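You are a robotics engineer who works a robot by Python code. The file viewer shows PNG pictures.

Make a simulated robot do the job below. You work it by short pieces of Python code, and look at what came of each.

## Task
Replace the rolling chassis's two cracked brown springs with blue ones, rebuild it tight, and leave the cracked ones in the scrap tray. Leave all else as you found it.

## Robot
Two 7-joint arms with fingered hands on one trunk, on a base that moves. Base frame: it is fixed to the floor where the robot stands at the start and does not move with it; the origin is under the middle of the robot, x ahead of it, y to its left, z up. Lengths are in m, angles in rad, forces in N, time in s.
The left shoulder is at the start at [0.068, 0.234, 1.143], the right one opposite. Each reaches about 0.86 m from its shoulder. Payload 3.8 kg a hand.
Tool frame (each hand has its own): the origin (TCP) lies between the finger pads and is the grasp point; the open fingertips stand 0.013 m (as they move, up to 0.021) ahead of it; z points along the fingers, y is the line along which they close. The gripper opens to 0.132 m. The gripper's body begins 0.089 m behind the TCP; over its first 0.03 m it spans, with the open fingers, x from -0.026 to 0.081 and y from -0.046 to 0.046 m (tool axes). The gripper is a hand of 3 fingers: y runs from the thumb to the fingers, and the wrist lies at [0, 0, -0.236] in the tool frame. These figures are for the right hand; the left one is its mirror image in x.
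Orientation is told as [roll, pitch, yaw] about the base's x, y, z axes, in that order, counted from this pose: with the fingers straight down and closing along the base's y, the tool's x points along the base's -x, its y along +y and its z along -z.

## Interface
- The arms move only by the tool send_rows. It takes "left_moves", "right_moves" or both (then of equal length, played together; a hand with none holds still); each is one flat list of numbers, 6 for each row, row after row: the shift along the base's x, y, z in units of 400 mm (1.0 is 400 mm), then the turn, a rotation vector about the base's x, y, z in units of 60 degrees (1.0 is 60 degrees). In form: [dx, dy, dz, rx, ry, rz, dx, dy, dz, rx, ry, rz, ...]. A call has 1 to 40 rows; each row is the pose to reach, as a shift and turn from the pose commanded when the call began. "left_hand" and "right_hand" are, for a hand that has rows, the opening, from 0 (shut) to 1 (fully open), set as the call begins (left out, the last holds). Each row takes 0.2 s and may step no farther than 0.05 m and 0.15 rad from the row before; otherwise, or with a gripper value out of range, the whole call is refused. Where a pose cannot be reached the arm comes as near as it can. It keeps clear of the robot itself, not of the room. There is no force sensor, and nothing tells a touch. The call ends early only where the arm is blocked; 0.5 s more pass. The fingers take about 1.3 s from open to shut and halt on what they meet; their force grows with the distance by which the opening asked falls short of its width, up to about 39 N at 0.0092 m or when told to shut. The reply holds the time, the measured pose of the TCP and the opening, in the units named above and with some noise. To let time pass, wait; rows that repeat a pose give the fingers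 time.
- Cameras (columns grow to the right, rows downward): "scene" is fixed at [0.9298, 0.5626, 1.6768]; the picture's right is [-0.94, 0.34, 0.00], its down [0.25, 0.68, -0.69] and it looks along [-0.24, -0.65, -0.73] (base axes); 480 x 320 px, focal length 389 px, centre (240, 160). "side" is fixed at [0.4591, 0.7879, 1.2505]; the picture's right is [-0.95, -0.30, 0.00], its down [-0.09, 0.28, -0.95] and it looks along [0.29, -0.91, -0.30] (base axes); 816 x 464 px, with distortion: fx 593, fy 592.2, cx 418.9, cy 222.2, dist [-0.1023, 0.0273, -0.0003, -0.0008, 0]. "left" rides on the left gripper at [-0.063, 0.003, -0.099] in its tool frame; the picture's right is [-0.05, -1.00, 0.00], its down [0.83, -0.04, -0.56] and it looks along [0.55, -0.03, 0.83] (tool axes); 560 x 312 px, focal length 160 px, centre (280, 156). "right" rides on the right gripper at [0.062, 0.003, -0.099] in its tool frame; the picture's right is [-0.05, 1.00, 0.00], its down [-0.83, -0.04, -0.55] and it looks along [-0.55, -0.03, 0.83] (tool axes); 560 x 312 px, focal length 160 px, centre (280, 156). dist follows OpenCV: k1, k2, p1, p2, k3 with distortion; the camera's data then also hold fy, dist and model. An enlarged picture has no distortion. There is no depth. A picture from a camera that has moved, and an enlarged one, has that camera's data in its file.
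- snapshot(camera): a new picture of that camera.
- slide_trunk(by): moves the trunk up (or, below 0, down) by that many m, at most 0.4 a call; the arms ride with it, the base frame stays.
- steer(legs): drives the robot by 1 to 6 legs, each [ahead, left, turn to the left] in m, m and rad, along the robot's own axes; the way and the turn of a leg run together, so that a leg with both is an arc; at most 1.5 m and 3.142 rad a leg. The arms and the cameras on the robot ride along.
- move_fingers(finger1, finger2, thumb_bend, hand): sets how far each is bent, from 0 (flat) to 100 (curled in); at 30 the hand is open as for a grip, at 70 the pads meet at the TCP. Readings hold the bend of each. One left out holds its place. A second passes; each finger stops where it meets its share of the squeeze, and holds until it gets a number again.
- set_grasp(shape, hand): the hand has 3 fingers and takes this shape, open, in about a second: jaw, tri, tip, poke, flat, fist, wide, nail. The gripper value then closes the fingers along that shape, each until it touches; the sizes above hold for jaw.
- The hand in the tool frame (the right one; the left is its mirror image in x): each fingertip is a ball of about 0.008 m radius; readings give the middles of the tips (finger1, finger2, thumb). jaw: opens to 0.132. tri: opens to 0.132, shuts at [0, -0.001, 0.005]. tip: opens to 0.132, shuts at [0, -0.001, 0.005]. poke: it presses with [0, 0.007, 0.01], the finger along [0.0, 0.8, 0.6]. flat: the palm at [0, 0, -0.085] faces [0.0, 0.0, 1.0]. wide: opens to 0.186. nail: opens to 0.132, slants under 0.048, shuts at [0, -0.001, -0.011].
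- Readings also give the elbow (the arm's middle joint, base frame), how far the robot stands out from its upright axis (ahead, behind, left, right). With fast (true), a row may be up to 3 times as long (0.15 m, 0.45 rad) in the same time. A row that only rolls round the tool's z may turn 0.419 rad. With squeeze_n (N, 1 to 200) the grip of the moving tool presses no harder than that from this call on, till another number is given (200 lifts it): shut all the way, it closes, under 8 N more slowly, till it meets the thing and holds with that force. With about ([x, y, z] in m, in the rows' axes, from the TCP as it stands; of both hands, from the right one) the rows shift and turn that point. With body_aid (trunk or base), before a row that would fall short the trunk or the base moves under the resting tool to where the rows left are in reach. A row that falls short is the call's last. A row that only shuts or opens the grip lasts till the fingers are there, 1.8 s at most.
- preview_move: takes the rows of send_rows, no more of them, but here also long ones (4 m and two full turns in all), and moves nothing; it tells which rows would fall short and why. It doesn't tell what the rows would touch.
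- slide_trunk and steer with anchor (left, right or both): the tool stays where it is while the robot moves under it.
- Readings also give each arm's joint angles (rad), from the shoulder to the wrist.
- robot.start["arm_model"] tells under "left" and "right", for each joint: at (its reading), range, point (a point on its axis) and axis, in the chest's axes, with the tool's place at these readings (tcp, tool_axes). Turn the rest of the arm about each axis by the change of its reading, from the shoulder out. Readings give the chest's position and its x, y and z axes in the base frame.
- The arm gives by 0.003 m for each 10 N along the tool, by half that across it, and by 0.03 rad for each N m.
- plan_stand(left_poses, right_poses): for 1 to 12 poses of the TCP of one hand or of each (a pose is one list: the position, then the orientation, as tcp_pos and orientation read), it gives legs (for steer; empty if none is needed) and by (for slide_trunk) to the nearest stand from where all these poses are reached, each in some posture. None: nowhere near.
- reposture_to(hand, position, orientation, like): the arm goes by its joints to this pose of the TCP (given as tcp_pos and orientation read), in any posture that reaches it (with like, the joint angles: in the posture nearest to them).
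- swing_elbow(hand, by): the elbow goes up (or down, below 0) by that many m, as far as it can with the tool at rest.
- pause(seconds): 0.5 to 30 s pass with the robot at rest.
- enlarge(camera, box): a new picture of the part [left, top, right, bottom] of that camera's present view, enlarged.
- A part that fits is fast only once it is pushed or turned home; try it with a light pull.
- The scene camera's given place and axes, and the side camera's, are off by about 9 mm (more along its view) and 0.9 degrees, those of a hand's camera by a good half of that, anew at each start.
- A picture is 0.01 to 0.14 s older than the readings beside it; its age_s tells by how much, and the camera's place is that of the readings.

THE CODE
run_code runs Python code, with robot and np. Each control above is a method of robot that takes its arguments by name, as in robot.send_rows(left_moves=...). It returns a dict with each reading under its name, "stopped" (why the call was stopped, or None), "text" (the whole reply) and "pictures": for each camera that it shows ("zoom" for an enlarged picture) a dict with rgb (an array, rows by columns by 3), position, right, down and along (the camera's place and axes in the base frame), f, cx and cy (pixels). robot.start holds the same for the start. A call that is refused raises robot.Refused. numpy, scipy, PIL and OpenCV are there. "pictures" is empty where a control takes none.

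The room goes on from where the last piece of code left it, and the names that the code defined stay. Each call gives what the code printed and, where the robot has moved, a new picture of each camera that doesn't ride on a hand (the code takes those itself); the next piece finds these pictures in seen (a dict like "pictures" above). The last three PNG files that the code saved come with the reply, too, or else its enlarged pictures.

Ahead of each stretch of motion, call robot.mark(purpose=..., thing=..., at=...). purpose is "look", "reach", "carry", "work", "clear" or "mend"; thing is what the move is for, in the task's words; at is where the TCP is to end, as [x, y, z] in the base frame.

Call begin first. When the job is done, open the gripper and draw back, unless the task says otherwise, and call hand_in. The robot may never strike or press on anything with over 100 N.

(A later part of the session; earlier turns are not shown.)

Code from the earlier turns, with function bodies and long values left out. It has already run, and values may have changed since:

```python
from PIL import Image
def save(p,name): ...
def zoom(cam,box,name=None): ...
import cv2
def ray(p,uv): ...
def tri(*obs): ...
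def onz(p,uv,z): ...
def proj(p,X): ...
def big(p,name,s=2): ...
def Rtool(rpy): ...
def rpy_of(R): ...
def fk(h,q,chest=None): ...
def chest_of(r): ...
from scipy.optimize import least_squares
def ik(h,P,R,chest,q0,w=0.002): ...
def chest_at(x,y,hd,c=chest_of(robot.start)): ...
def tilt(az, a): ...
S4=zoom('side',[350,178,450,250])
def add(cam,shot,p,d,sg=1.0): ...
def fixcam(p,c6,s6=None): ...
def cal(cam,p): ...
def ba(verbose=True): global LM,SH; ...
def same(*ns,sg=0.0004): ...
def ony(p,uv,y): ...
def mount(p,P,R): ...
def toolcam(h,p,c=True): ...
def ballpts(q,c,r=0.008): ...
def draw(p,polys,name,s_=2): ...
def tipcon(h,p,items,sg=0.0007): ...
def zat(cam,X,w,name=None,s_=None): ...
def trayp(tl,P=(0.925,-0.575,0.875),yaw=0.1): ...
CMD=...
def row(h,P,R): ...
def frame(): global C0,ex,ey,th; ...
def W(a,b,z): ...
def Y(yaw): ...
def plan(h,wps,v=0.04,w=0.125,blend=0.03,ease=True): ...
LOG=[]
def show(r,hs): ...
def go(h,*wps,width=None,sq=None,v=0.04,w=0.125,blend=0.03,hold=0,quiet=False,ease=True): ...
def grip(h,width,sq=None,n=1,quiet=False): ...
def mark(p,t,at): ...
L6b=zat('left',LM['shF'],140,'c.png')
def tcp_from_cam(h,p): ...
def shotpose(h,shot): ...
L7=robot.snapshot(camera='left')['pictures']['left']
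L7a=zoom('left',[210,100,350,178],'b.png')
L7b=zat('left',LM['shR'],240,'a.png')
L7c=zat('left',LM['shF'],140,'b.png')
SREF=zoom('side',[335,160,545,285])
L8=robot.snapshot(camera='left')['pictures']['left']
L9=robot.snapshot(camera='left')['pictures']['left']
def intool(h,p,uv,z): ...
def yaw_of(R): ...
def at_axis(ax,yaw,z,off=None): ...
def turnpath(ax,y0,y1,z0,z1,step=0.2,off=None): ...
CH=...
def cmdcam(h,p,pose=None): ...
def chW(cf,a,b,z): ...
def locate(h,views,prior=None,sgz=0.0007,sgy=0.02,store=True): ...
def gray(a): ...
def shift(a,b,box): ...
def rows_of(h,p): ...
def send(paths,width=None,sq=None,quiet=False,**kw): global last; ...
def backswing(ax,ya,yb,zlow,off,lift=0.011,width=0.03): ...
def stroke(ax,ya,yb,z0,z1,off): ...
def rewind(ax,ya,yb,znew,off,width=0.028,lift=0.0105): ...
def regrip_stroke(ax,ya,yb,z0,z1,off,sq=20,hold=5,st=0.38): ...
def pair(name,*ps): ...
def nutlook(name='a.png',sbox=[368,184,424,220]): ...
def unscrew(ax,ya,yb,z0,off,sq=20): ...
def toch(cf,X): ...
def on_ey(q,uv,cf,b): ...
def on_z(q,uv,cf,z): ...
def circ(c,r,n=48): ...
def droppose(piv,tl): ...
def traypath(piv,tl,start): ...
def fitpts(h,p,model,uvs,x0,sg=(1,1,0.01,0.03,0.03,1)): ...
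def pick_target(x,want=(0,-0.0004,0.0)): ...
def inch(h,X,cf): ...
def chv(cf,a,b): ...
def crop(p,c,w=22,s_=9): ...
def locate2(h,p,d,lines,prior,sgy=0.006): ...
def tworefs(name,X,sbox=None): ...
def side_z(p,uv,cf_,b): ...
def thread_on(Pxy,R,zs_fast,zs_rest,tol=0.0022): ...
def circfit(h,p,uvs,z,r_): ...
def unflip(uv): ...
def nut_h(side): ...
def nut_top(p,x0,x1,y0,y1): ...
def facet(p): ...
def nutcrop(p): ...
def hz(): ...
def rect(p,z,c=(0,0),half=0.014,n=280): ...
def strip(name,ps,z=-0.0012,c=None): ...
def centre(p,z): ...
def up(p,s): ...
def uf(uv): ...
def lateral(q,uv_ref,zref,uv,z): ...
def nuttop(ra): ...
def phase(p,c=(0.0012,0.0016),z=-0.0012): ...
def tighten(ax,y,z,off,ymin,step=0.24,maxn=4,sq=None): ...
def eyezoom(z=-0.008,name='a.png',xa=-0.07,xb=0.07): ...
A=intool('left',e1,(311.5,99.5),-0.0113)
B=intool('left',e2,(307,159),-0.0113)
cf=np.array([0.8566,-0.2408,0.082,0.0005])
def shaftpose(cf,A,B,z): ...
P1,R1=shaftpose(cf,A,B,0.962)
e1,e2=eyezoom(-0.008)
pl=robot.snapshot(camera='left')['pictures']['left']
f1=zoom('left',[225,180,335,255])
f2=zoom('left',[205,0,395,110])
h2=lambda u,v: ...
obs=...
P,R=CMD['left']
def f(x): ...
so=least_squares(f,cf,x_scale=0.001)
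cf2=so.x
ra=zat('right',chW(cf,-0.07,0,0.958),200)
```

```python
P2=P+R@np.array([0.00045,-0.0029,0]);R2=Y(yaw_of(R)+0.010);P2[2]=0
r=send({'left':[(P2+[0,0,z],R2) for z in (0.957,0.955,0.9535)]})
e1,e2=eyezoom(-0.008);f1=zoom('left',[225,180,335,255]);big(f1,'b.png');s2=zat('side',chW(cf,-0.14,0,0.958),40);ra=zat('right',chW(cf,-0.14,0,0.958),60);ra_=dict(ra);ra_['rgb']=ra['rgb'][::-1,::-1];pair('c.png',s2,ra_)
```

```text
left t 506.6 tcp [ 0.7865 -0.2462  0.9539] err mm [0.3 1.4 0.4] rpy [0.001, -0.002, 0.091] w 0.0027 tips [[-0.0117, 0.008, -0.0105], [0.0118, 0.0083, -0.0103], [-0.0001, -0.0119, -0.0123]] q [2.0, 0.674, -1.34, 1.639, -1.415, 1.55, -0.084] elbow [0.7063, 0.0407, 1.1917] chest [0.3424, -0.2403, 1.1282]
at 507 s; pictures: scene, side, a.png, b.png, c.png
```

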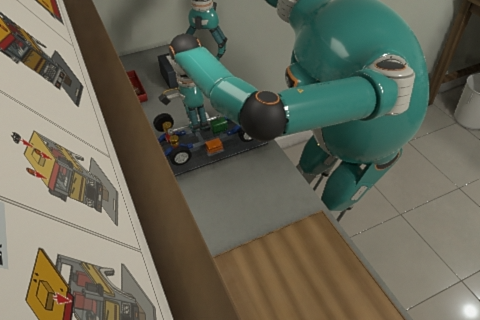

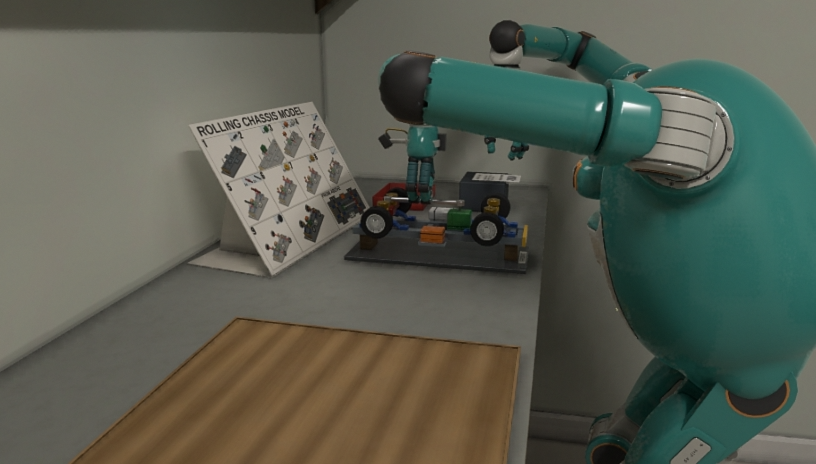

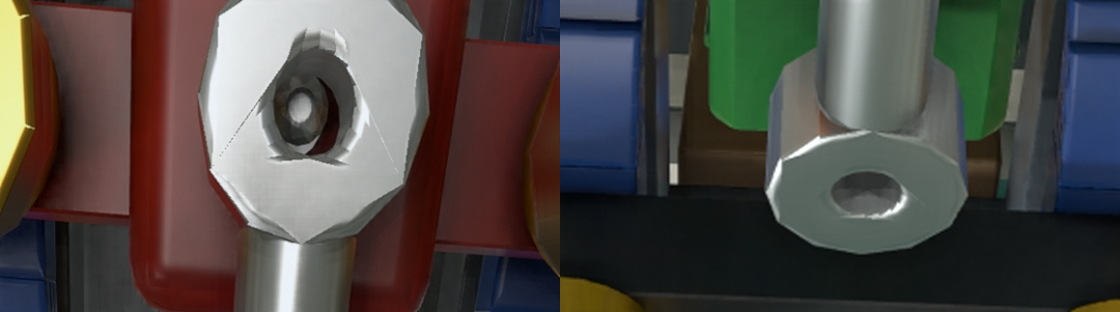

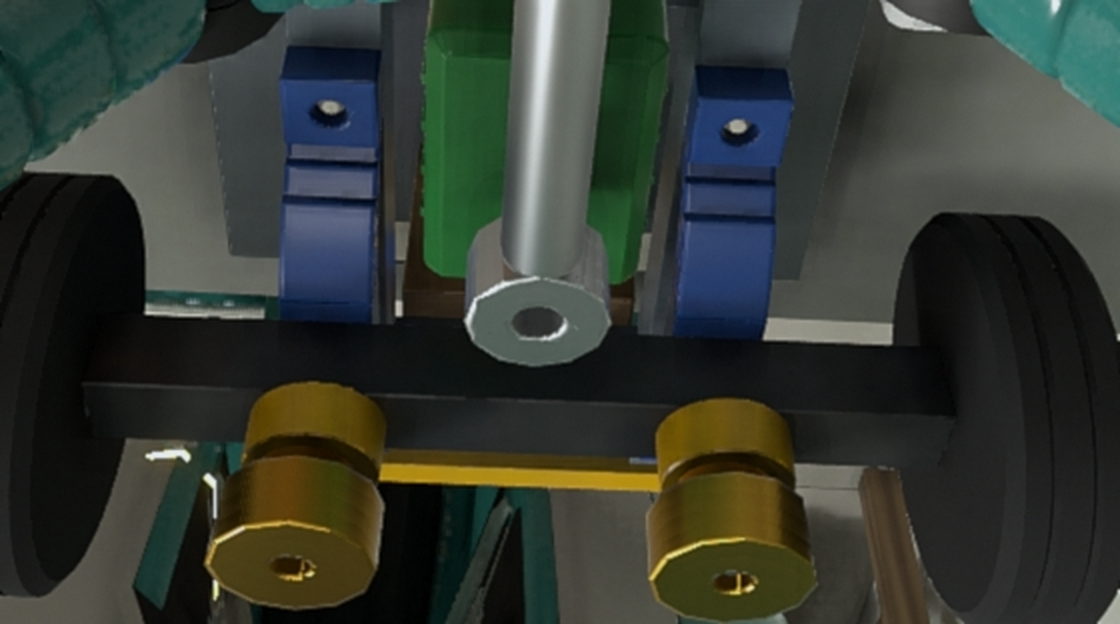

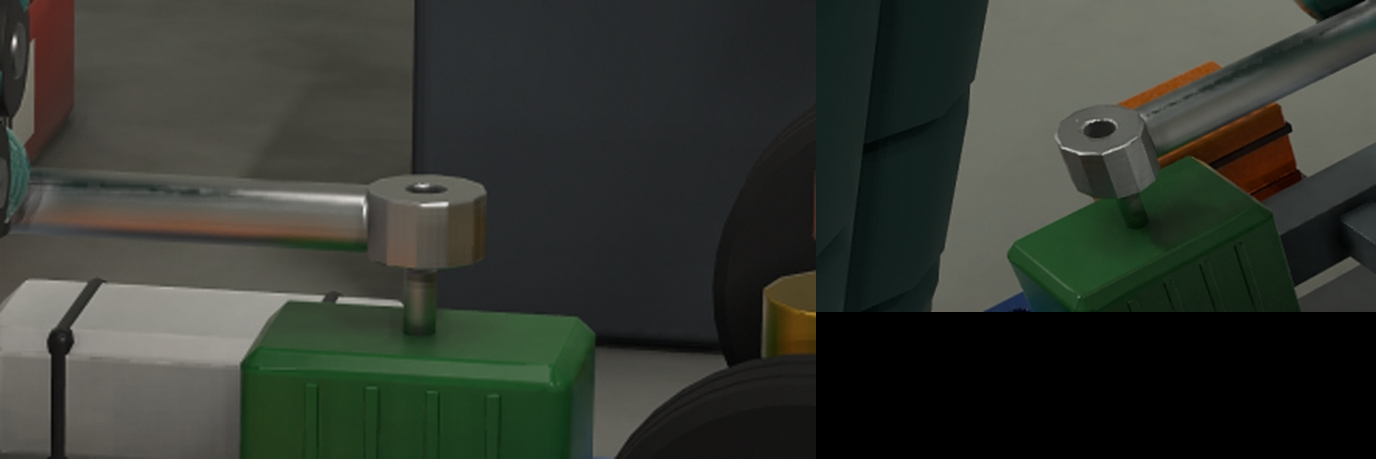

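```python
P,R=CMD['left']
print('rear pin',intool('left',e1,(301,106),0.0))
for n,uv in (('capFL',h2(293,567)),('capFR',h2(733,582)),('FLb',h2(330,107)),('FRb',h2(738,127))): print(n,intool('left',f1,uv,P[2]-CH[n][2]-0.0005))
P3=P+R@np.array([-0.0004,0.0003,0]);P3[2]=0;R3=R
r=send({'left':[(P3+[0,0,z],R3) for z in (0.9525,0.950,0.9475,0.945)]})
e1,e2=eyezoom(-0.008);s2=zat('side',chW(cf,-0.07,0,0.955),110,'b.png')
```

```text
rear pin [-0.071  -0.0018  0.    ]
capFL [ 0.1307  0.0283 -0.0078]
capFR [ 0.1306 -0.0318 -0.0078]
FLb [0.089  0.0283 0.0365]
FRb [ 0.0892 -0.0316  0.0365]
left t 507.8 tcp [ 0.7874 -0.2466  0.9447] err mm [ 0.8  0.7 -0.3] rpy [0.001, -0.002, 0.091] w 0.0024 tips [[-0.0117, 0.008, -0.0105], [0.0118, 0.0083, -0.0103], [-0.0001, -0.0119, -0.0123]] q [1.988, 0.668, -1.347, 1.641, -1.428, 1.539, -0.08] elbow [0.7047, 0.0398, 1.1858] chest [0.3425, -0.2402, 1.1283]
at 508 s; pictures: scene, side, a.png, b.png
```

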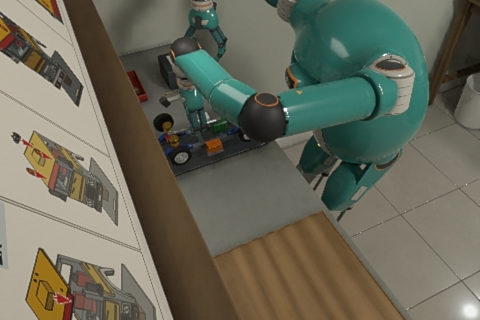

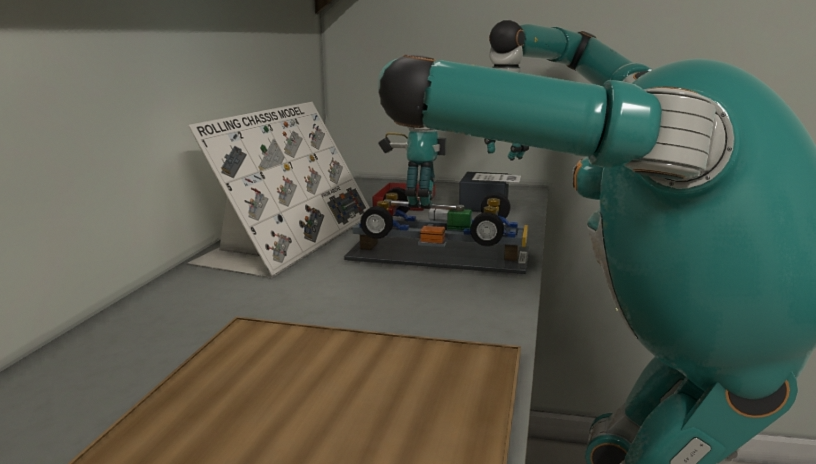

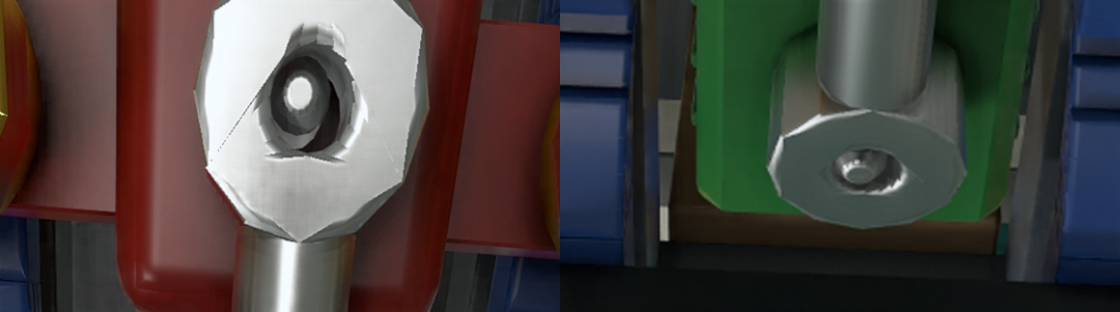

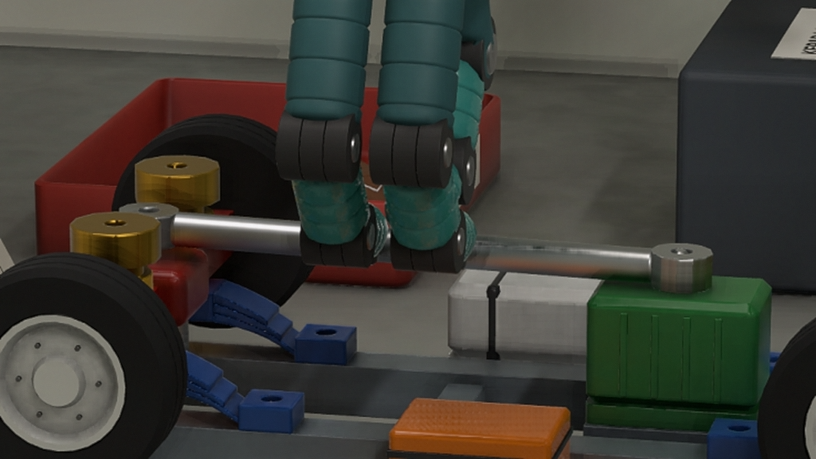

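```python
for c,r_ in LOG[:14]:
    if 'left' in c and r_['time']<24: print(r_['time'],c['left'][0].round(4),((np.array(r_['left_tcp_pos'])-c['left'][0])*1000).round(1),r_['left_gripper_width'])
P3=P3+R3@np.array([0,0.0003,0])
mark('work','drive shaft',P3+[0,0,0.938])
r=send({'left':[(P3+[0,0,z],R3) for z in (0.9435,0.942,0.940,0.938)]},width=0.0,sq=18)
e1,e2=eyezoom(-0.008);s2=zat('side',chW(cf,-0.07,0,0.955),110,'b.png');print(tcp_from_cam('left',e1)[0])
ra=zat('right',chW(cf,-0.07,0,0.950),170);Image.fromarray(up(ra,2)[::-1,::-1]).save('c.png')
```

```text
9.2 [ 0.7879 -0.2487  0.995 ] [-2.7 -0.2 -1.2] 0.0535
10.8 [ 0.7913 -0.2487  0.9562] [-0.1 -0.9 -0.7] 0.0292
12.3 [ 0.7912 -0.2473  0.9562] [-0.3 -1.3 -0.2] 0.0048
13.2 [ 0.7912 -0.2473  0.9622] [ 0.4 -0.2 -0.5] 0.0048
14.5 [ 0.7912 -0.2473  0.9812] [ 1.2 -0.1  0.5] 0.0048
16.8 [ 0.6945 -0.0656  0.8775] [-1.8 -1.   0.6] 0.0047
17.8 [ 0.6945 -0.0656  0.8675] [ 0.2 -0.6  0.6] 0.0047
18.9 [ 0.6945 -0.0656  0.8675] [ 0.3 -0.7  0.8] 0.0197
22.6 [ 0.8577 -0.2121  0.997 ] [-0.1 -0.9 -2.3] 0.0399
23.8 [ 0.8574 -0.2107  0.9627] [-1.1 -0.5 -1.1] 0.0399
left t 509.1 tcp [ 0.7874 -0.2462  0.9417] err mm [0.8 0.8 3.7] rpy [-0.003, -0.005, 0.091] w 0.0024 tips [[-0.0117, 0.008, -0.0105], [0.0118, 0.0083, -0.0103], [-0.0003, -0.0106, -0.0118]] q [1.981, 0.668, -1.349, 1.642, -1.436, 1.532, -0.082] elbow [0.7074, 0.0413, 1.1842] chest [0.3429, -0.2393, 1.1288]
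[ 0.787  -0.2456  0.9407]
at 509 s; pictures: scene, side, a.png, b.png, c.png
```

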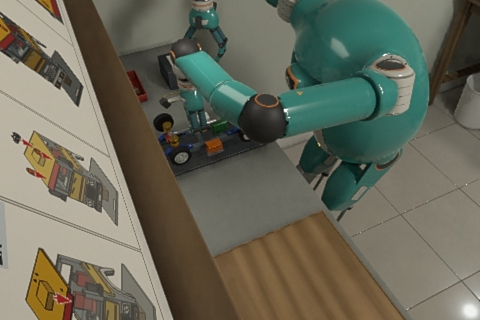

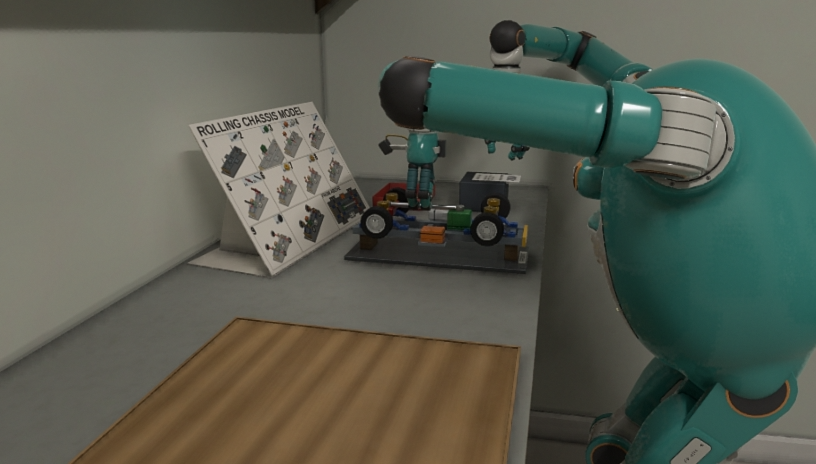

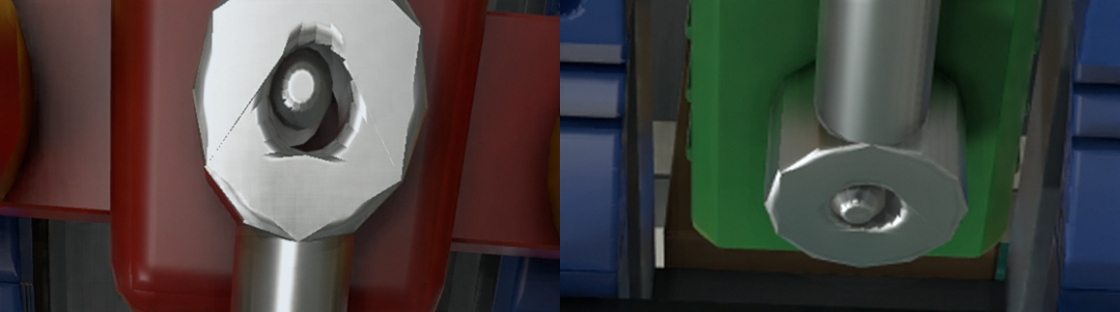

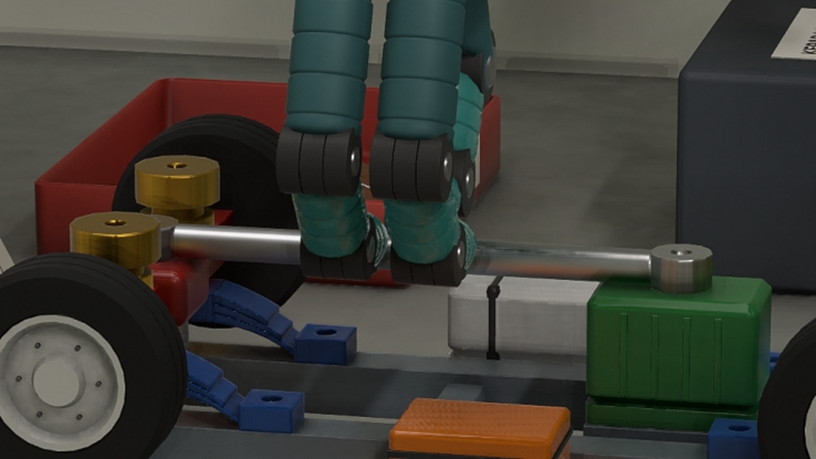

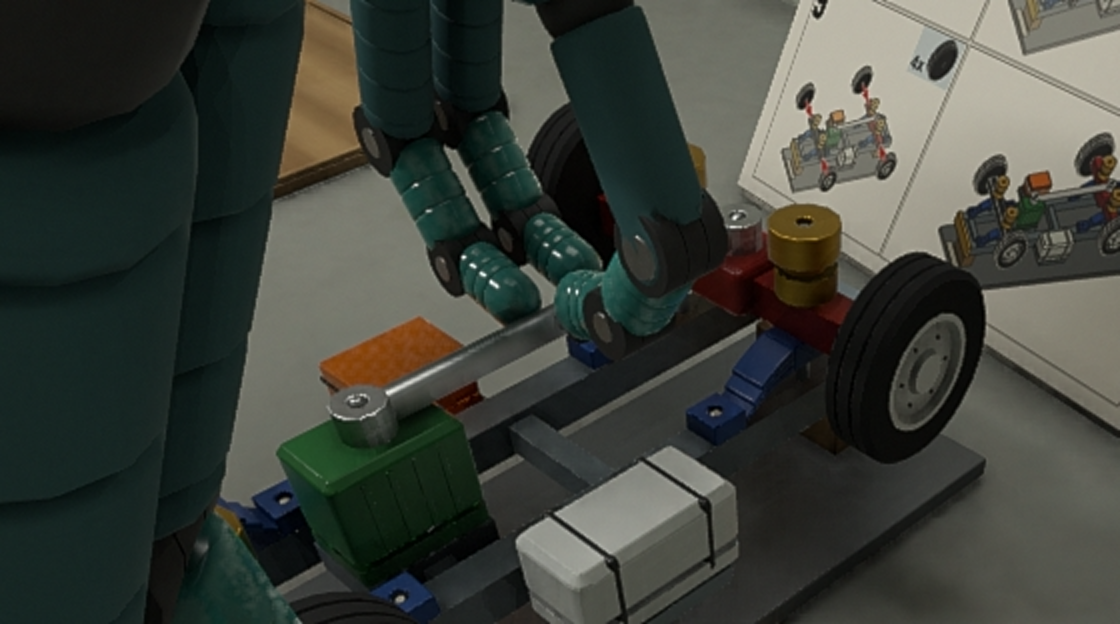

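```python
def seats():
    return zat('side',chW(cf,-0.14,0,0.950),40),zat('side',chW(cf,-0.015,0,0.950),40)
sa=seats()
r=send({'left':[(P3+[0,0,z],R3) for z in (0.941,0.9428)]})
sb=seats();Image.fromarray(np.vstack([np.hstack([p['rgb'] for p in s_]) for s_ in (sa,sb)]).astype(np.uint8)).resize((1224,689)).save('b.png')
e1,e2=eyezoom(-0.008)
```

```text
left t 509.9 tcp [ 0.7878 -0.2461  0.9434] err mm [1.2 0.9 0.6] rpy [0.001, -0.001, 0.088] w 0.0018 tips [[-0.0117, 0.008, -0.0105], [0.0118, 0.0083, -0.0103], [-0.0003, -0.0106, -0.0118]] q [1.983, 0.668, -1.349, 1.641, -1.433, 1.536, -0.082] elbow [0.7074, 0.0413, 1.1842] chest [0.3434, -0.2394, 1.128]
at 510 s; pictures: scene, side, b.png, a.png
```

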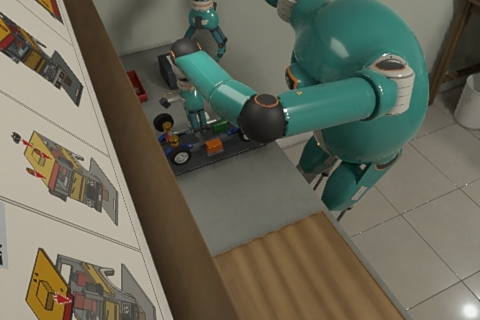

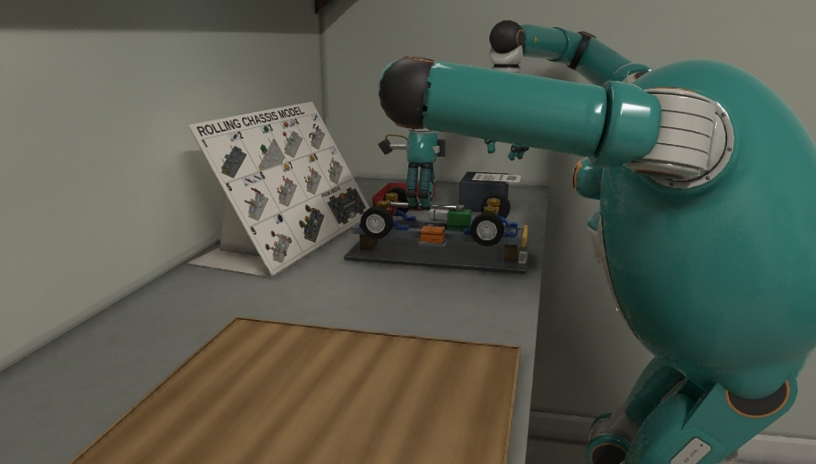

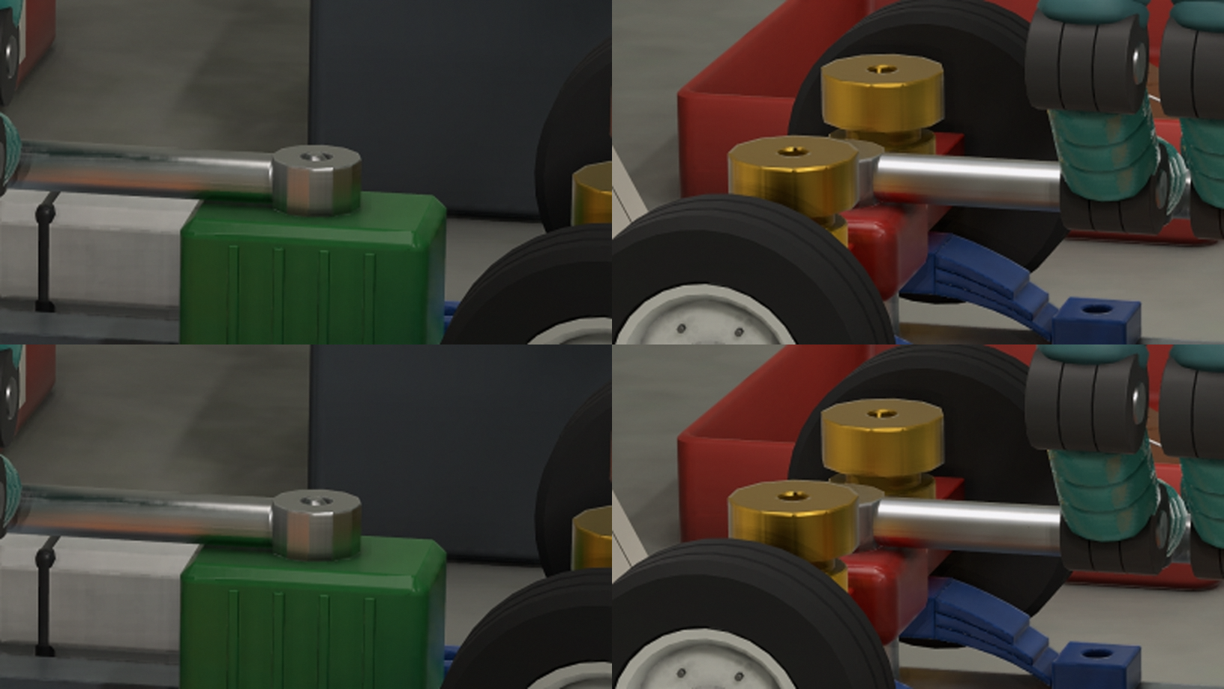

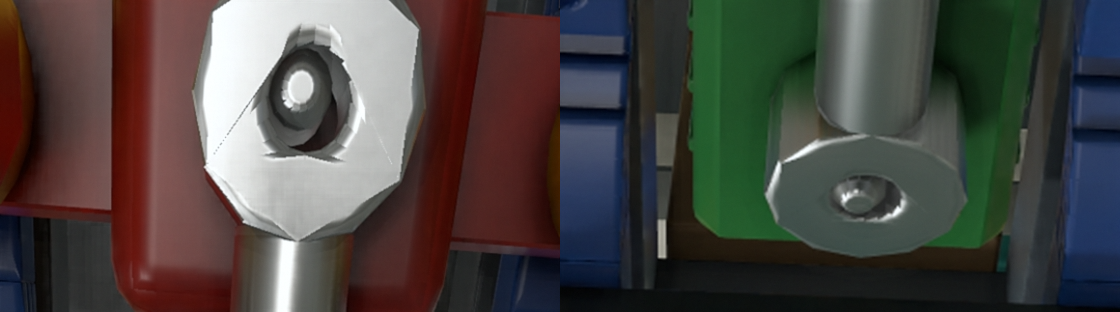

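```python
r=send({'left':[(P3+[0,0,z],R3) for z in (0.9448,)]})
sc=seats();Image.fromarray(np.vstack([np.hstack([p['rgb'] for p in s_]) for s_ in (sb,sc)]).astype(np.uint8)).resize((1224,689)).save('b.png')
print('front eye',shift(sb[0]['rgb'],sc[0]['rgb'],(355,185,490,250)),'rod rear',shift(sb[1]['rgb'],sc[1]['rgb'],(345,195,560,275)),'hand',shift(sb[1]['rgb'],sc[1]['rgb'],(560,40,800,190)))
e1,e2=eyezoom(-0.008)
```

```text
left t 510.3 tcp [ 0.7871 -0.2463  0.9447] err mm [ 0.5  0.7 -0.1] rpy [0.003, -0.001, 0.088] w 0.0014 tips [[-0.0117, 0.008, -0.0105], [0.0118, 0.0083, -0.0103], [-0.0003, -0.0106, -0.0118]] q [1.986, 0.668, -1.347, 1.641, -1.429, 1.539, -0.082] elbow [0.7069, 0.0408, 1.1865] chest [0.3435, -0.2394, 1.1281]
front eye [ 0.2997 -9.8576] rod rear [ -0.0591 -13.2041] hand [ -0.0584 -14.4011]
at 510 s; pictures: scene, side, b.png, a.png
```

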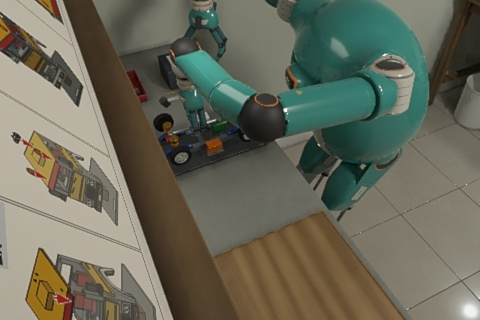

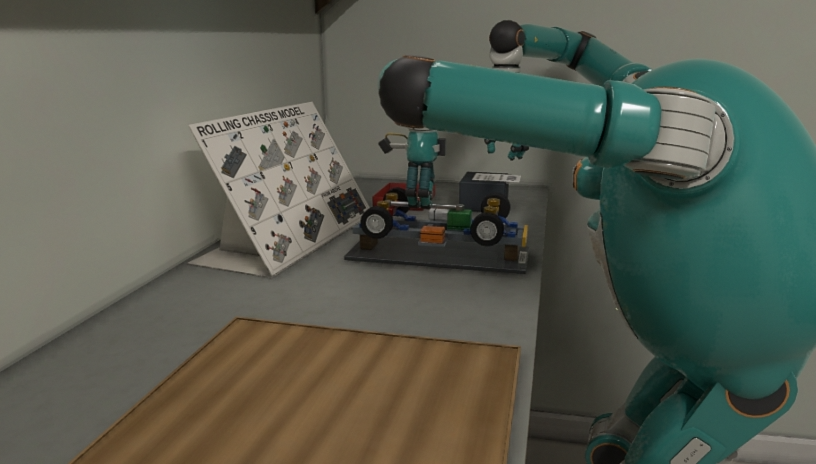

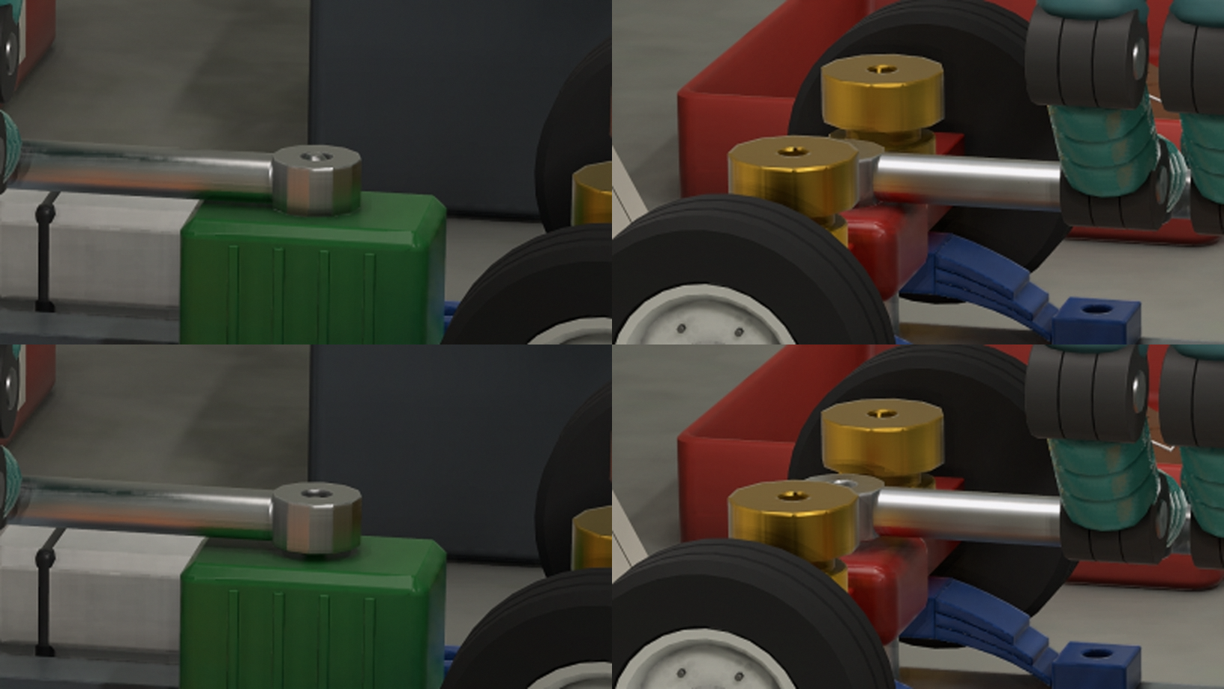

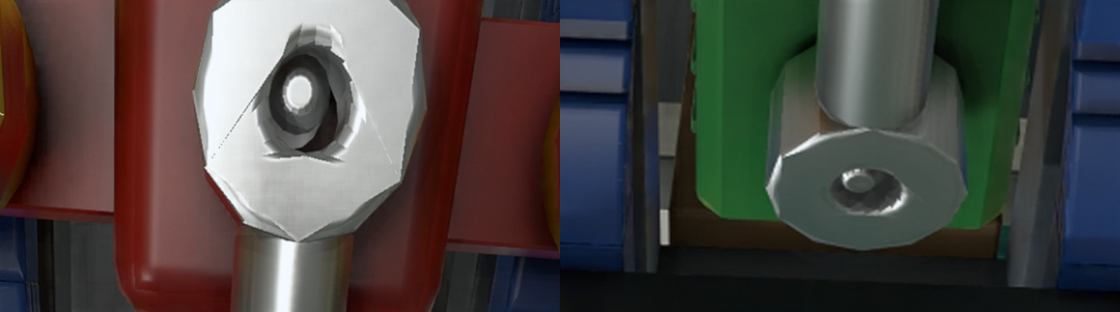

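```python
import os,time
print(sorted([(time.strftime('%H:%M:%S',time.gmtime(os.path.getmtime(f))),f) for f in os.listdir('.') if f.endswith('.png')]))
def walk(o,n,d=0):
    if isinstance(o,dict):
        if 'rgb' in o: yield n,o
        elif d<3:
            for k,v in list(o.items()): yield from walk(v,n+'.'+str(k),d+1)
    elif isinstance(o,(list,tuple)) and d<3 and len(o)<30:
        for k,v in enumerate(o): yield from walk(v,n+'[%d]'%k,d+1)
allp=[(n,o) for k,v in list(globals().items()) if not k.startswith('_') for n,o in walk(v,k)]
print([(n,np.round(o['position'],3).tolist(),int(o['f'])) for n,o in allp if not n.startswith(('REFL','seen'))])
zoom('side',[225,170,375,255],'a.png');zoom('side',[235,195,335,275],'b.png')
```

```text
ng')]
[('L0', [0.566, 0.047, 1.196], 160), ('R0', [0.254, -0.302, 1.216], 160), ('S1', [0.459, 0.788, 1.25], 2160), ('C1', [0.93, 0.563, 1.677], 1186), ('a', [0.851, -0.146, 1.056], 714), ('b', [0.459, 0.788, 1.25], 7528), ('SS', [0.459, 0.788, 1.25], 593), ('CC', [0.93, 0.563, 1.677], 389), ('S2', [0.459, 0.788, 1.25], 2078), ('p', [0.85, -0.235, 1.059], 454), ('ps[0]', [0.84, -0.148, 1.058], 714), ('ps[1]', [0.851, -0.146, 1.056], 714), ('s', [0.459, 0.788, 1.25], 4373), ('L1', [0.885, -0.188, 1.198], 160), ('R4', [0.574, -0.54, 1.216], 160), ('L1a', [0.885, -0.188, 1.198], 555), ('L1b', [0.885, -0.188, 1.198], 588), ('L1c', [0.885, -0.188, 1.198], 955), ('pl', [0.85, -0.235, 1.059], 160), ('pr', [0.575, -0.54, 1.216], 160), ('R5', [0.575, -0.54, 1.216], 435), ('R6', [0.575, -0.54, 1.216], 833), ('L2', [0.886, -0.19, 1.198], 500), ('L3', [0.886, -0.19, 1.198], 714), ('L4', [0.886, -0.19, 1.198], 833), ('S3', [0.459, 0.788, 1.25], 2924), ('S4', [0.459, 0.788, 1.25], 3769), ('SSn', [0.457, 0.791, 1.248], 593), ('R4c', [0.577, -0.539, 1.213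], 160), ('L5', [0.887, -0.193, 1.196], 160), ('L5a', [0.887, -0.193, 1.196], 641), ('L5b', [0.887, -0.193, 1.196], 641), ('L6', [0.849, -0.24, 1.092], 160), ('L6a', [0.849, -0.24, 1.092], 373), ('L6b', [0.849, -0.24, 1.092], 641), ('L6c', [0.849, -0.24, 1.092], 160), ('L7', [0.853, -0.24, 1.054], 160), ('L7a', [0.853, -0.24, 1.054], 641), ('L7b', [0.853, -0.24, 1.054], 373), ('L7c', [0.853, -0.24, 1.054], 641), ('SREF', [0.459, 0.788, 1.25], 2160), ('L8', [0.853, -0.239, 1.06], 160), ('L9', [0.853, -0.239, 1.08], 160), ('L9a', [0.853, -0.239, 1.08], 561), ('L9b', [0.853, -0.239, 1.08], 955), ('L10', [0.756, -0.057, 0.967], 160), ('L11', [0.849, -0.152, 1.094], 160), ('L11a', [0.849, -0.152, 1.094], 526), ('L11b', [0.849, -0.152, 1.094], 500), ('S5', [0.459, 0.788, 1.25], 2077), ('A0', [0.459, 0.788, 1.25], 5911), ('B0', [0.848, -0.148, 1.06], 714), ('A1', [0.459, 0.788, 1.25], 5911), ('B1', [0.849, -0.149, 1.061], 714), ('A2', [0.459, 0.788, 1.25], 5911), ('B2', [0.808, -0.17, 1.063], 714), ('L12', [0.807, -0.174, 1.063], 160), ('B3', [0.807, -0.174, 1.063], 714), ('S6', [0.459, 0.788, 1.25], 2160), ('B4', [0.807, -0.174, 1.063], 416), ('B5', [0.808, -0.173, 1.059], 714), ('B6', [0.8, -0.188, 1.059], 714), ('L13', [0.801, -0.189, 1.07], 160), ('B7', [0.86, -0.152, 1.072], 416), ('B8', [0.867, -0.213, 1.057], 714), ('B9', [0.852, -0.214, 1.057], 714), ('B10', [0.798, -0.22, 1.059], 714), ('B11', [0.817, -0.262, 1.07], 416), ('B12', [0.826, -0.265, 1.059], 714), ('B13', [0.795, -0.222, 1.059], 714), ('N0[0]', [0.795, -0.222, 1.059], 714), ('N0[1]', [0.459, 0.788, 1.25], 7528), ('N1[0]', [0.796, -0.221, 1.063], 714), ('N1[1]', [0.459, 0.788, 1.25], 7528), ('N2[0]', [0.796, -0.221, 1.062], 714), ('N2[1]', [0.459, 0.788, 1.25], 7528), ('N3[0]', [0.801, -0.283, 1.065], 714),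 ('N3[1]', [0.459, 0.788, 1.25], 7528), ('N4[0]', [0.795, -0.222, 1.082], 714), ('N4[1]', [0.459, 0.788, 1.25], 7528), ('NP1[0]', [0.835, -0.031, 0.962], 714), ('NP1[1]', [0.459, 0.788, 1.25], 6005), ('B14', [0.863, -0.211, 1.076], 384), ('Bq', [0.829, -0.326, 1.059], 714), ('p1', [0.889, -0.213, 1.058], 714), ('NP2[0]', [0.831, 0.019, 0.962], 714), ('NP2[1]', [0.459, 0.788, 1.25], 5981), ('B15', [0.848, -0.15, 1.075], 454), ('S7', [0.459, 0.788, 1.25], 7528), ('q', [0.799, -0.221, 1.081], 498), ('qs', [0.456, 0.79, 1.249], 8407), ('SP0[0]', [0.848, -0.212, 1.049], 714), ('SP0[1]', [0.459, 0.788, 1.25], 7528), ('SP1[0]', [0.857, -0.149, 1.073], 714), ('SP1[1]', [0.459, 0.788, 1.25], 7528), ('SP2[0]', [0.83, 0.022, 0.978], 714), ('SP2[1]', [0.459, 0.788, 1.25], 5993), ('tq', [-0.058, 0.003, -0.1], 714), ('SP3[0]', [0.838, -0.025, 0.974], 714), ('SP3[1]', [0.459, 0.788, 1.25], 6005), ('B16', [0.848, -0.212, 1.07], 384), ('SP4[0]', [0.83, 0.022, 0.972], 714), ('SP4[1]', [0.459, 0.788, 1.25], 5993), ('e1', [0.848, -0.24, 1.043], 997), ('e2', [0.848, -0.24, 1.043], 1852), ('R7', [0.86, -0.305, 1.085], 357), ('R8', [0.86, -0.305, 1.085], 641), ('q7_', [0.859, -0.297, 1.083], 357), ('qq', [0.859, -0.297, 1.083], 641), ('RA0', [0.861, -0.304, 1.041], 250), ('RA1', [0.86, -0.305, 1.052], 250), ('RA2', [0.861, -0.306, 1.08], 357), ('RA2w', [0.861, -0.306, 1.08], 250), ('B17', [0.925, -0.264, 1.083], 357), ('G0', [0.924, -0.265, 1.026], 333), ('Gs', [0.459, 0.788, 1.25], 5899), ('G1', [0.924, -0.265, 1.039], 333), ('G2', [0.925, -0.267, 1.07], 333), ('T0', [0.895, -0.569, 1.048], 160), ('T1', [0.897, -0.571, 1.016], 160), ('B18', [0.92, -0.205, 1.079], 357), ('G3', [0.918, -0.205, 1.026], 333), ('G4', [0.915, -0.206, 1.072], 333), ('T2', [0.917, -0.541, 1.013], 160), ('B19', [0.881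, 0.191, 1.015], 357), ('G5', [0.881, 0.193, 0.973], 333), ('G6', [0.925, -0.265, 1.084], 333), ('G6b', [0.925, -0.265, 1.084], 769), ('G7', [0.925, -0.267, 1.053], 333), ('G8', [0.924, -0.266, 1.026], 333), ('Sa', [0.459, 0.788, 1.25], 5899), ('G9', [0.924, -0.266, 1.024], 333), ('Sb', [0.459, 0.788, 1.25], 5899), ('Sc', [0.459, 0.788, 1.25], 5899), ('H1', [0.924, -0.266, 1.081], 357), ('B20', [0.894, 0.314, 1.012], 357), ('G10', [0.918, -0.205, 1.084], 333), ('G11', [0.918, -0.207, 1.064], 333), ('Sq', [0.459, 0.788, 1.25], 6786), ('G12', [0.918, -0.206, 1.071], 333), ('G12b', [0.918, -0.206, 1.071], 555), ('G13', [0.916, -0.206, 1.061], 333), ('Sq2', [0.459, 0.788, 1.25], 6786), ('G14', [0.917, -0.206, 1.027], 333), ('S_', [0.459, 0.788, 1.25], 5899), ('H2', [0.918, -0.207, 1.082], 357), ('RA3', [0.863, -0.304, 1.08], 357), ('pa', [0.926, -0.27, 1.064], 714), ('RA4', [0.861, -0.307, 1.067], 357), ('RA5', [0.863, -0.304, 1.04], 357), ('SP5[0]', [0.831, 0.02, 0.981], 714), ('SP5[1]', [0.459, 0.788, 1.25], 5993), ('RV', [0.639, -0.529, 1.122], 160), ('SP6[0]', [0.83, 0.022, 0.964], 714), ('SP6[1]', [0.459, 0.788, 1.25], 5993), ('B21', [0.846, -0.212, 1.076], 384), ('V1[0]', [0.639, -0.529, 1.122], 943), ('V1[1]', [0.459, 0.788, 1.25], 8407), ('SP7[0]', [0.857, -0.146, 1.048], 714), ('SP7[1]', [0.459, 0.788, 1.25], 7528), ('SP8[0]', [0.836, -0.028, 0.99], 714), ('SP8[1]', [0.459, 0.788, 1.25], 6005), ('B22', [0.856, -0.151, 1.075], 454), ('B23', [0.801, -0.284, 1.079], 370), ('qr', [0.641, -0.523, 1.12], 943), ('N5[0]', [0.8, -0.282, 1.064], 714), ('N5[1]', [0.459, 0.788, 1.25], 7528), ('N6[0]', [0.829, -0.325, 1.064], 714), ('N6[1]', [0.459, 0.788, 1.25], 7528), ('N7[0]', [0.801, -0.281, 1.063], 714), ('N7[1]', [0.459, 0.788, 1.25], 7528), ('N8[0]', [0.828, -0.327, 1.058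], 714), ('N8[1]', [0.459, 0.788, 1.25], 7528), ('a0', [0.828, -0.327, 1.058], 714), ('b0', [0.459, 0.788, 1.25], 7528), ('l', [0.828, -0.327, 1.058], 160), ('p0', [0.839, -0.212, 1.058], 714), ('p2', [0.902, -0.223, 1.058], 714), ('a3', [0.887, -0.215, 1.058], 714), ('b3', [0.459, 0.788, 1.25], 7528), ('p3', [0.911, -0.232, 1.057], 714), ('p4', [0.92, -0.244, 1.058], 714), ('pb', [0.926, -0.271, 1.056], 714), ('ph', [0.793, -0.221, 1.079], 714), ('pw', [0.793, -0.221, 1.079], 498), ('ra', [0.636, -0.53, 1.122], 526), ('rb', [0.459, 0.788, 1.25], 8407), ('ra2', [0.639, -0.529, 1.122], 1471), ('rb2', [0.459, 0.788, 1.25], 8407), ('qa', [0.641, -0.523, 1.12], 1471), ('qb', [0.456, 0.79, 1.249], 8407), ('pq', [0.838, -0.15, 1.058], 714), ('e3', [0.752, -0.056, 0.976], 735), ('s0', [0.459, 0.788, 1.25], 7943), ('f1', [0.85, -0.238, 1.052], 667), ('f2', [0.85, -0.235, 1.059], 454), ('obs[0][0]', [0.85, -0.235, 1.059], 667), ('obs[1][0]', [0.85, -0.235, 1.059], 667), ('obs[2][0]', [0.85, -0.235, 1.059], 667), ('obs[3][0]', [0.85, -0.235, 1.059], 667), ('obs[4][0]', [0.85, -0.235, 1.059], 454), ('obs[5][0]', [0.85, -0.235, 1.059], 454), ('obs[6][0]', [0.85, -0.235, 1.059], 454), ('obs[7][0]', [0.85, -0.235, 1.059], 454), ('s2', [0.459, 0.788, 1.25], 4373), ('ra_', [0.639, -0.529, 1.122], 1496), ('sa[0]', [0.459, 0.788, 1.25], 8407), ('sa[1]', [0.459, 0.788, 1.25], 8407), ('sb[0]', [0.459, 0.788, 1.25], 8407), ('sb[1]', [0.459, 0.788, 1.25], 8407), ('sc[0]', [0.459, 0.788, 1.25], 8407), ('sc[1]', [0.459, 0.788, 1.25], 8407)]
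at 510 s; pictures: a.png, b.png
```

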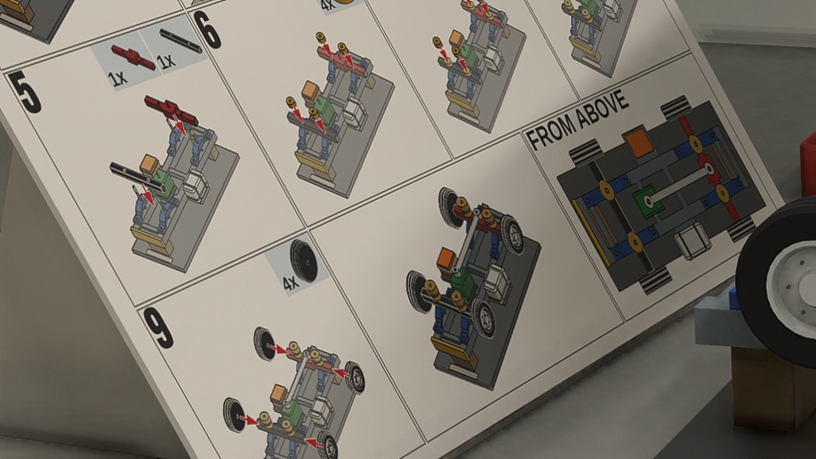

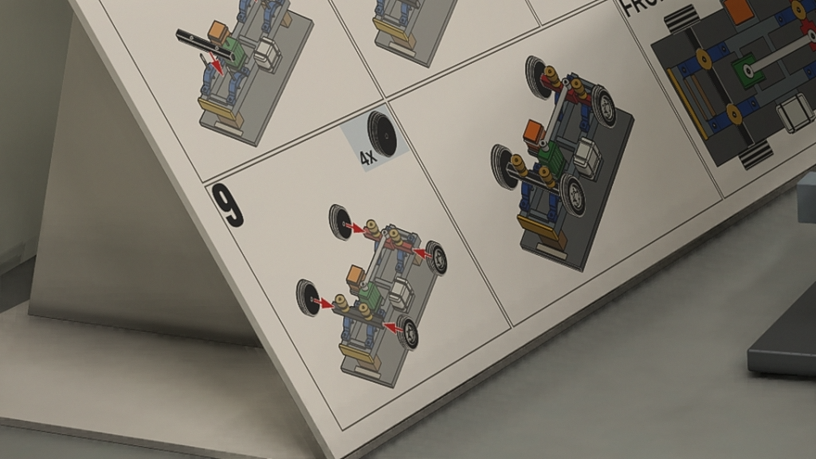

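```python
Image.fromarray(np.vstack([np.hstack([L7a['rgb'],L7c['rgb']]),np.hstack([L6b['rgb'],L7b['rgb']])]).astype(np.uint8)).save('a.png')
def crop2(p,box,s): l,t,r_,b_=box;return cv2.resize(p['rgb'][t:b_,l:r_].astype(np.uint8),None,fx=s,fy=s,interpolation=cv2.INTER_CUBIC)
Image.fromarray(np.hstack([crop2(p,(240,0,330,240),3.5) for p in (L7,L8,L9)])).save('b.png')
pair('c.png',S4,SREF)
```

```text
at 510 s; pictures: a.png, b.png, c.png
```

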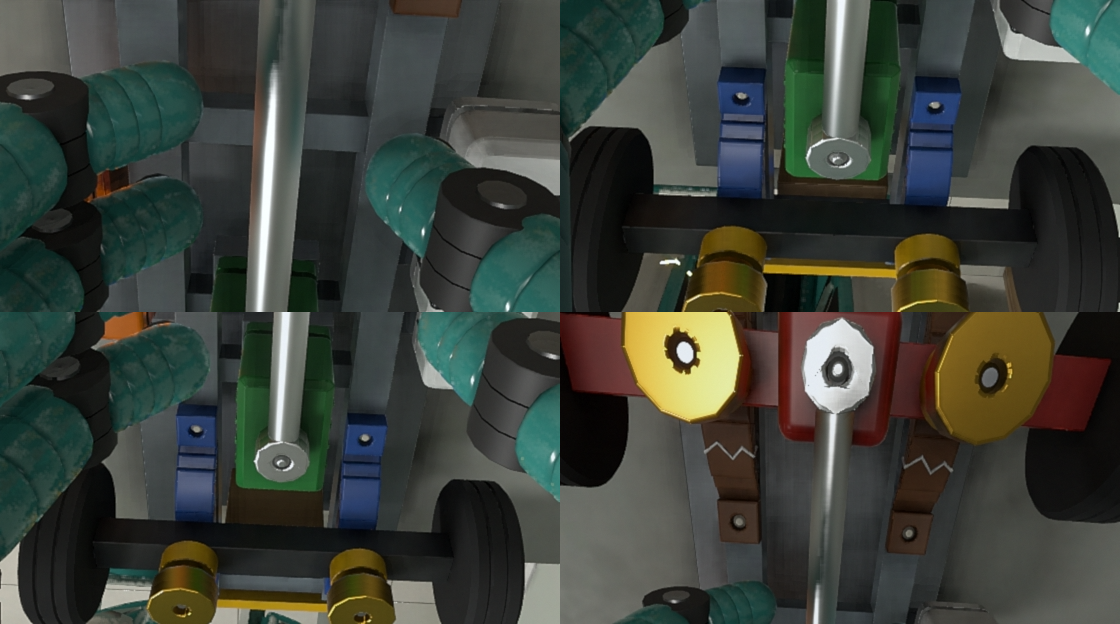

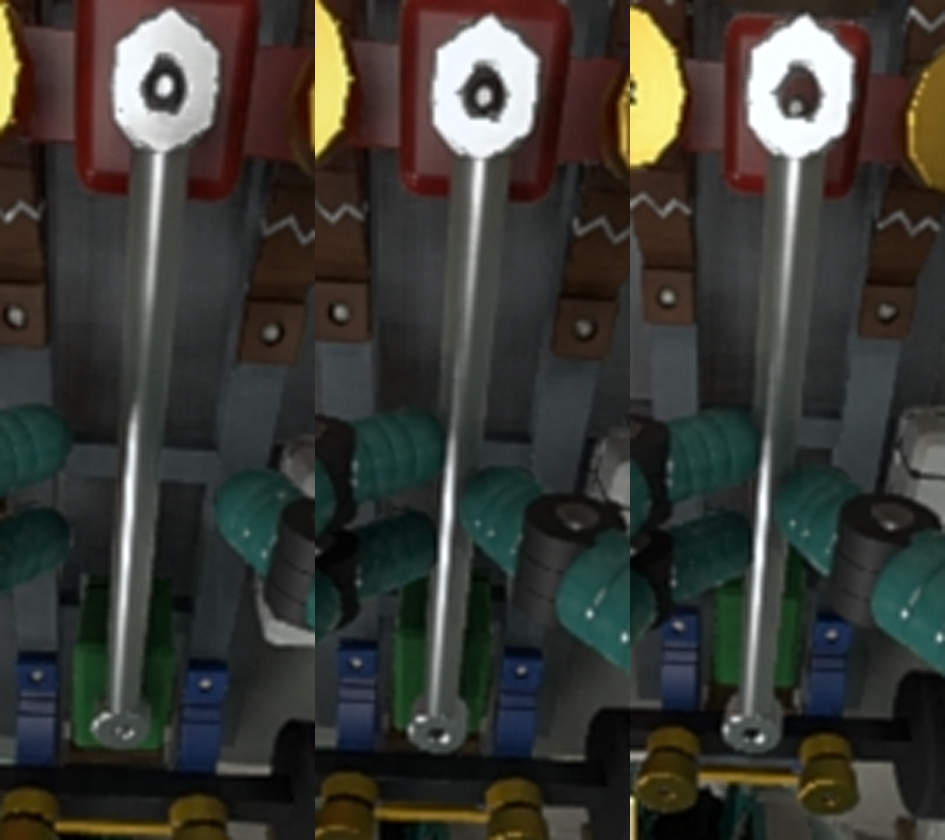

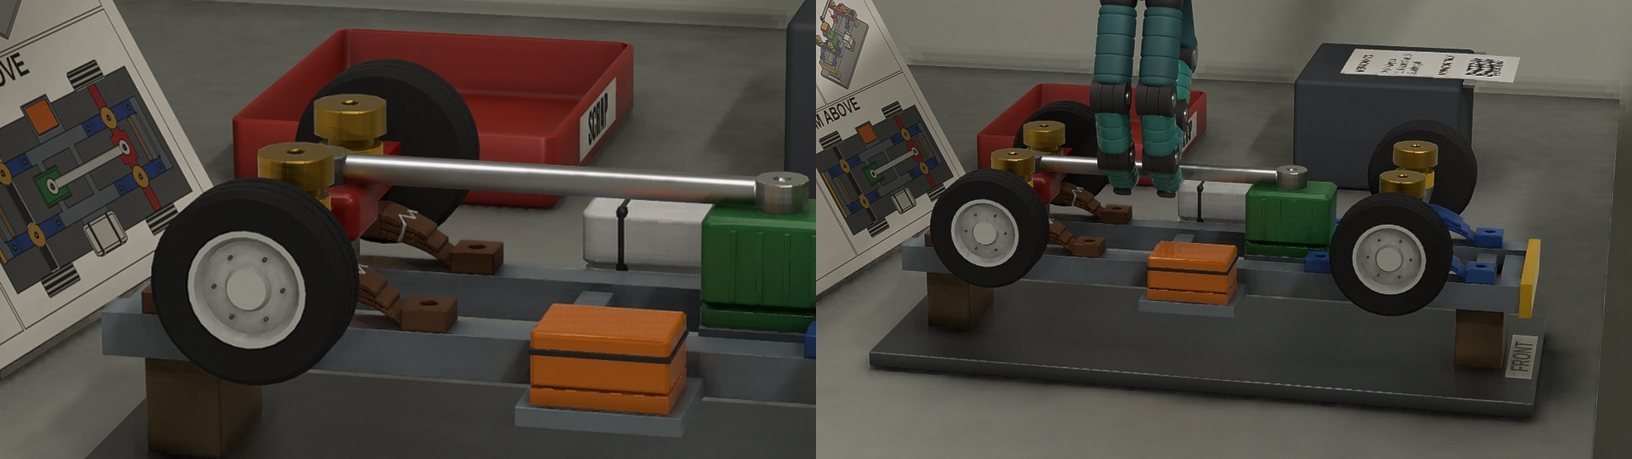

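```python
P4=P3+R3@np.array([-0.0001,0.0007,0])
mark('work','drive shaft',P4+[0,0,0.9355])
r=send({'left':[(P3+[0,0,0.949],R3),(P4+[0,0,0.9545],R3),(P4+[0,0,0.956],R3),(P4+[0,0,0.9535],R3),(P4+[0,0,0.950],R3),(P4+[0,0,0.947],R3)]},quiet=True)
e1,e2=eyezoom(-0.008,'c.png');lag=(r['left_tcp_pos'][2]+tcp_from_cam('left',e1)[0][2])/2-0.947;print('lag',lag)
if lag<0.0022:
    r=send({'left':[(P4+[0,0,z],R3) for z in (0.944,0.941,0.938,0.9355)]},width=0.0,sq=28)
    sd=seats();Image.fromarray(np.vstack([np.hstack([p['rgb'] for p in s_]) for s_ in (sa,sd)]).astype(np.uint8)).resize((1224,689)).save('b.png')
    print('front eye',shift(sa[0]['rgb'],sd[0]['rgb'],(355,185,490,250)),'rod rear',shift(sa[1]['rgb'],sd[1]['rgb'],(345,195,560,275)),'hand',shift(sa[1]['rgb'],sd[1]['rgb'],(560,40,800,190)))
    e1,e2=eyezoom(-0.008)
```

```text
lag 0.0004222000568535611
left t 512.8 tcp [ 0.7865 -0.2467  0.9419] err mm [-0.1 -0.4  6.4] rpy [-0.004, -0.008, 0.092] w 0.0018 tips [[-0.0117, 0.008, -0.0105], [0.0115, 0.0074, -0.0109], [-0.0003, -0.0106, -0.0118]] q [1.977, 0.668, -1.346, 1.644, -1.44, 1.532, -0.079] elbow [0.7062, 0.044, 1.1835] chest [0.3436, -0.2387, 1.1284]
front eye [0.2797 0.0662] rod rear [-0.5255  0.695 ] hand [1.9939 0.0136]
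at 513 s; pictures: scene, side, c.png, b.png, a.png
```

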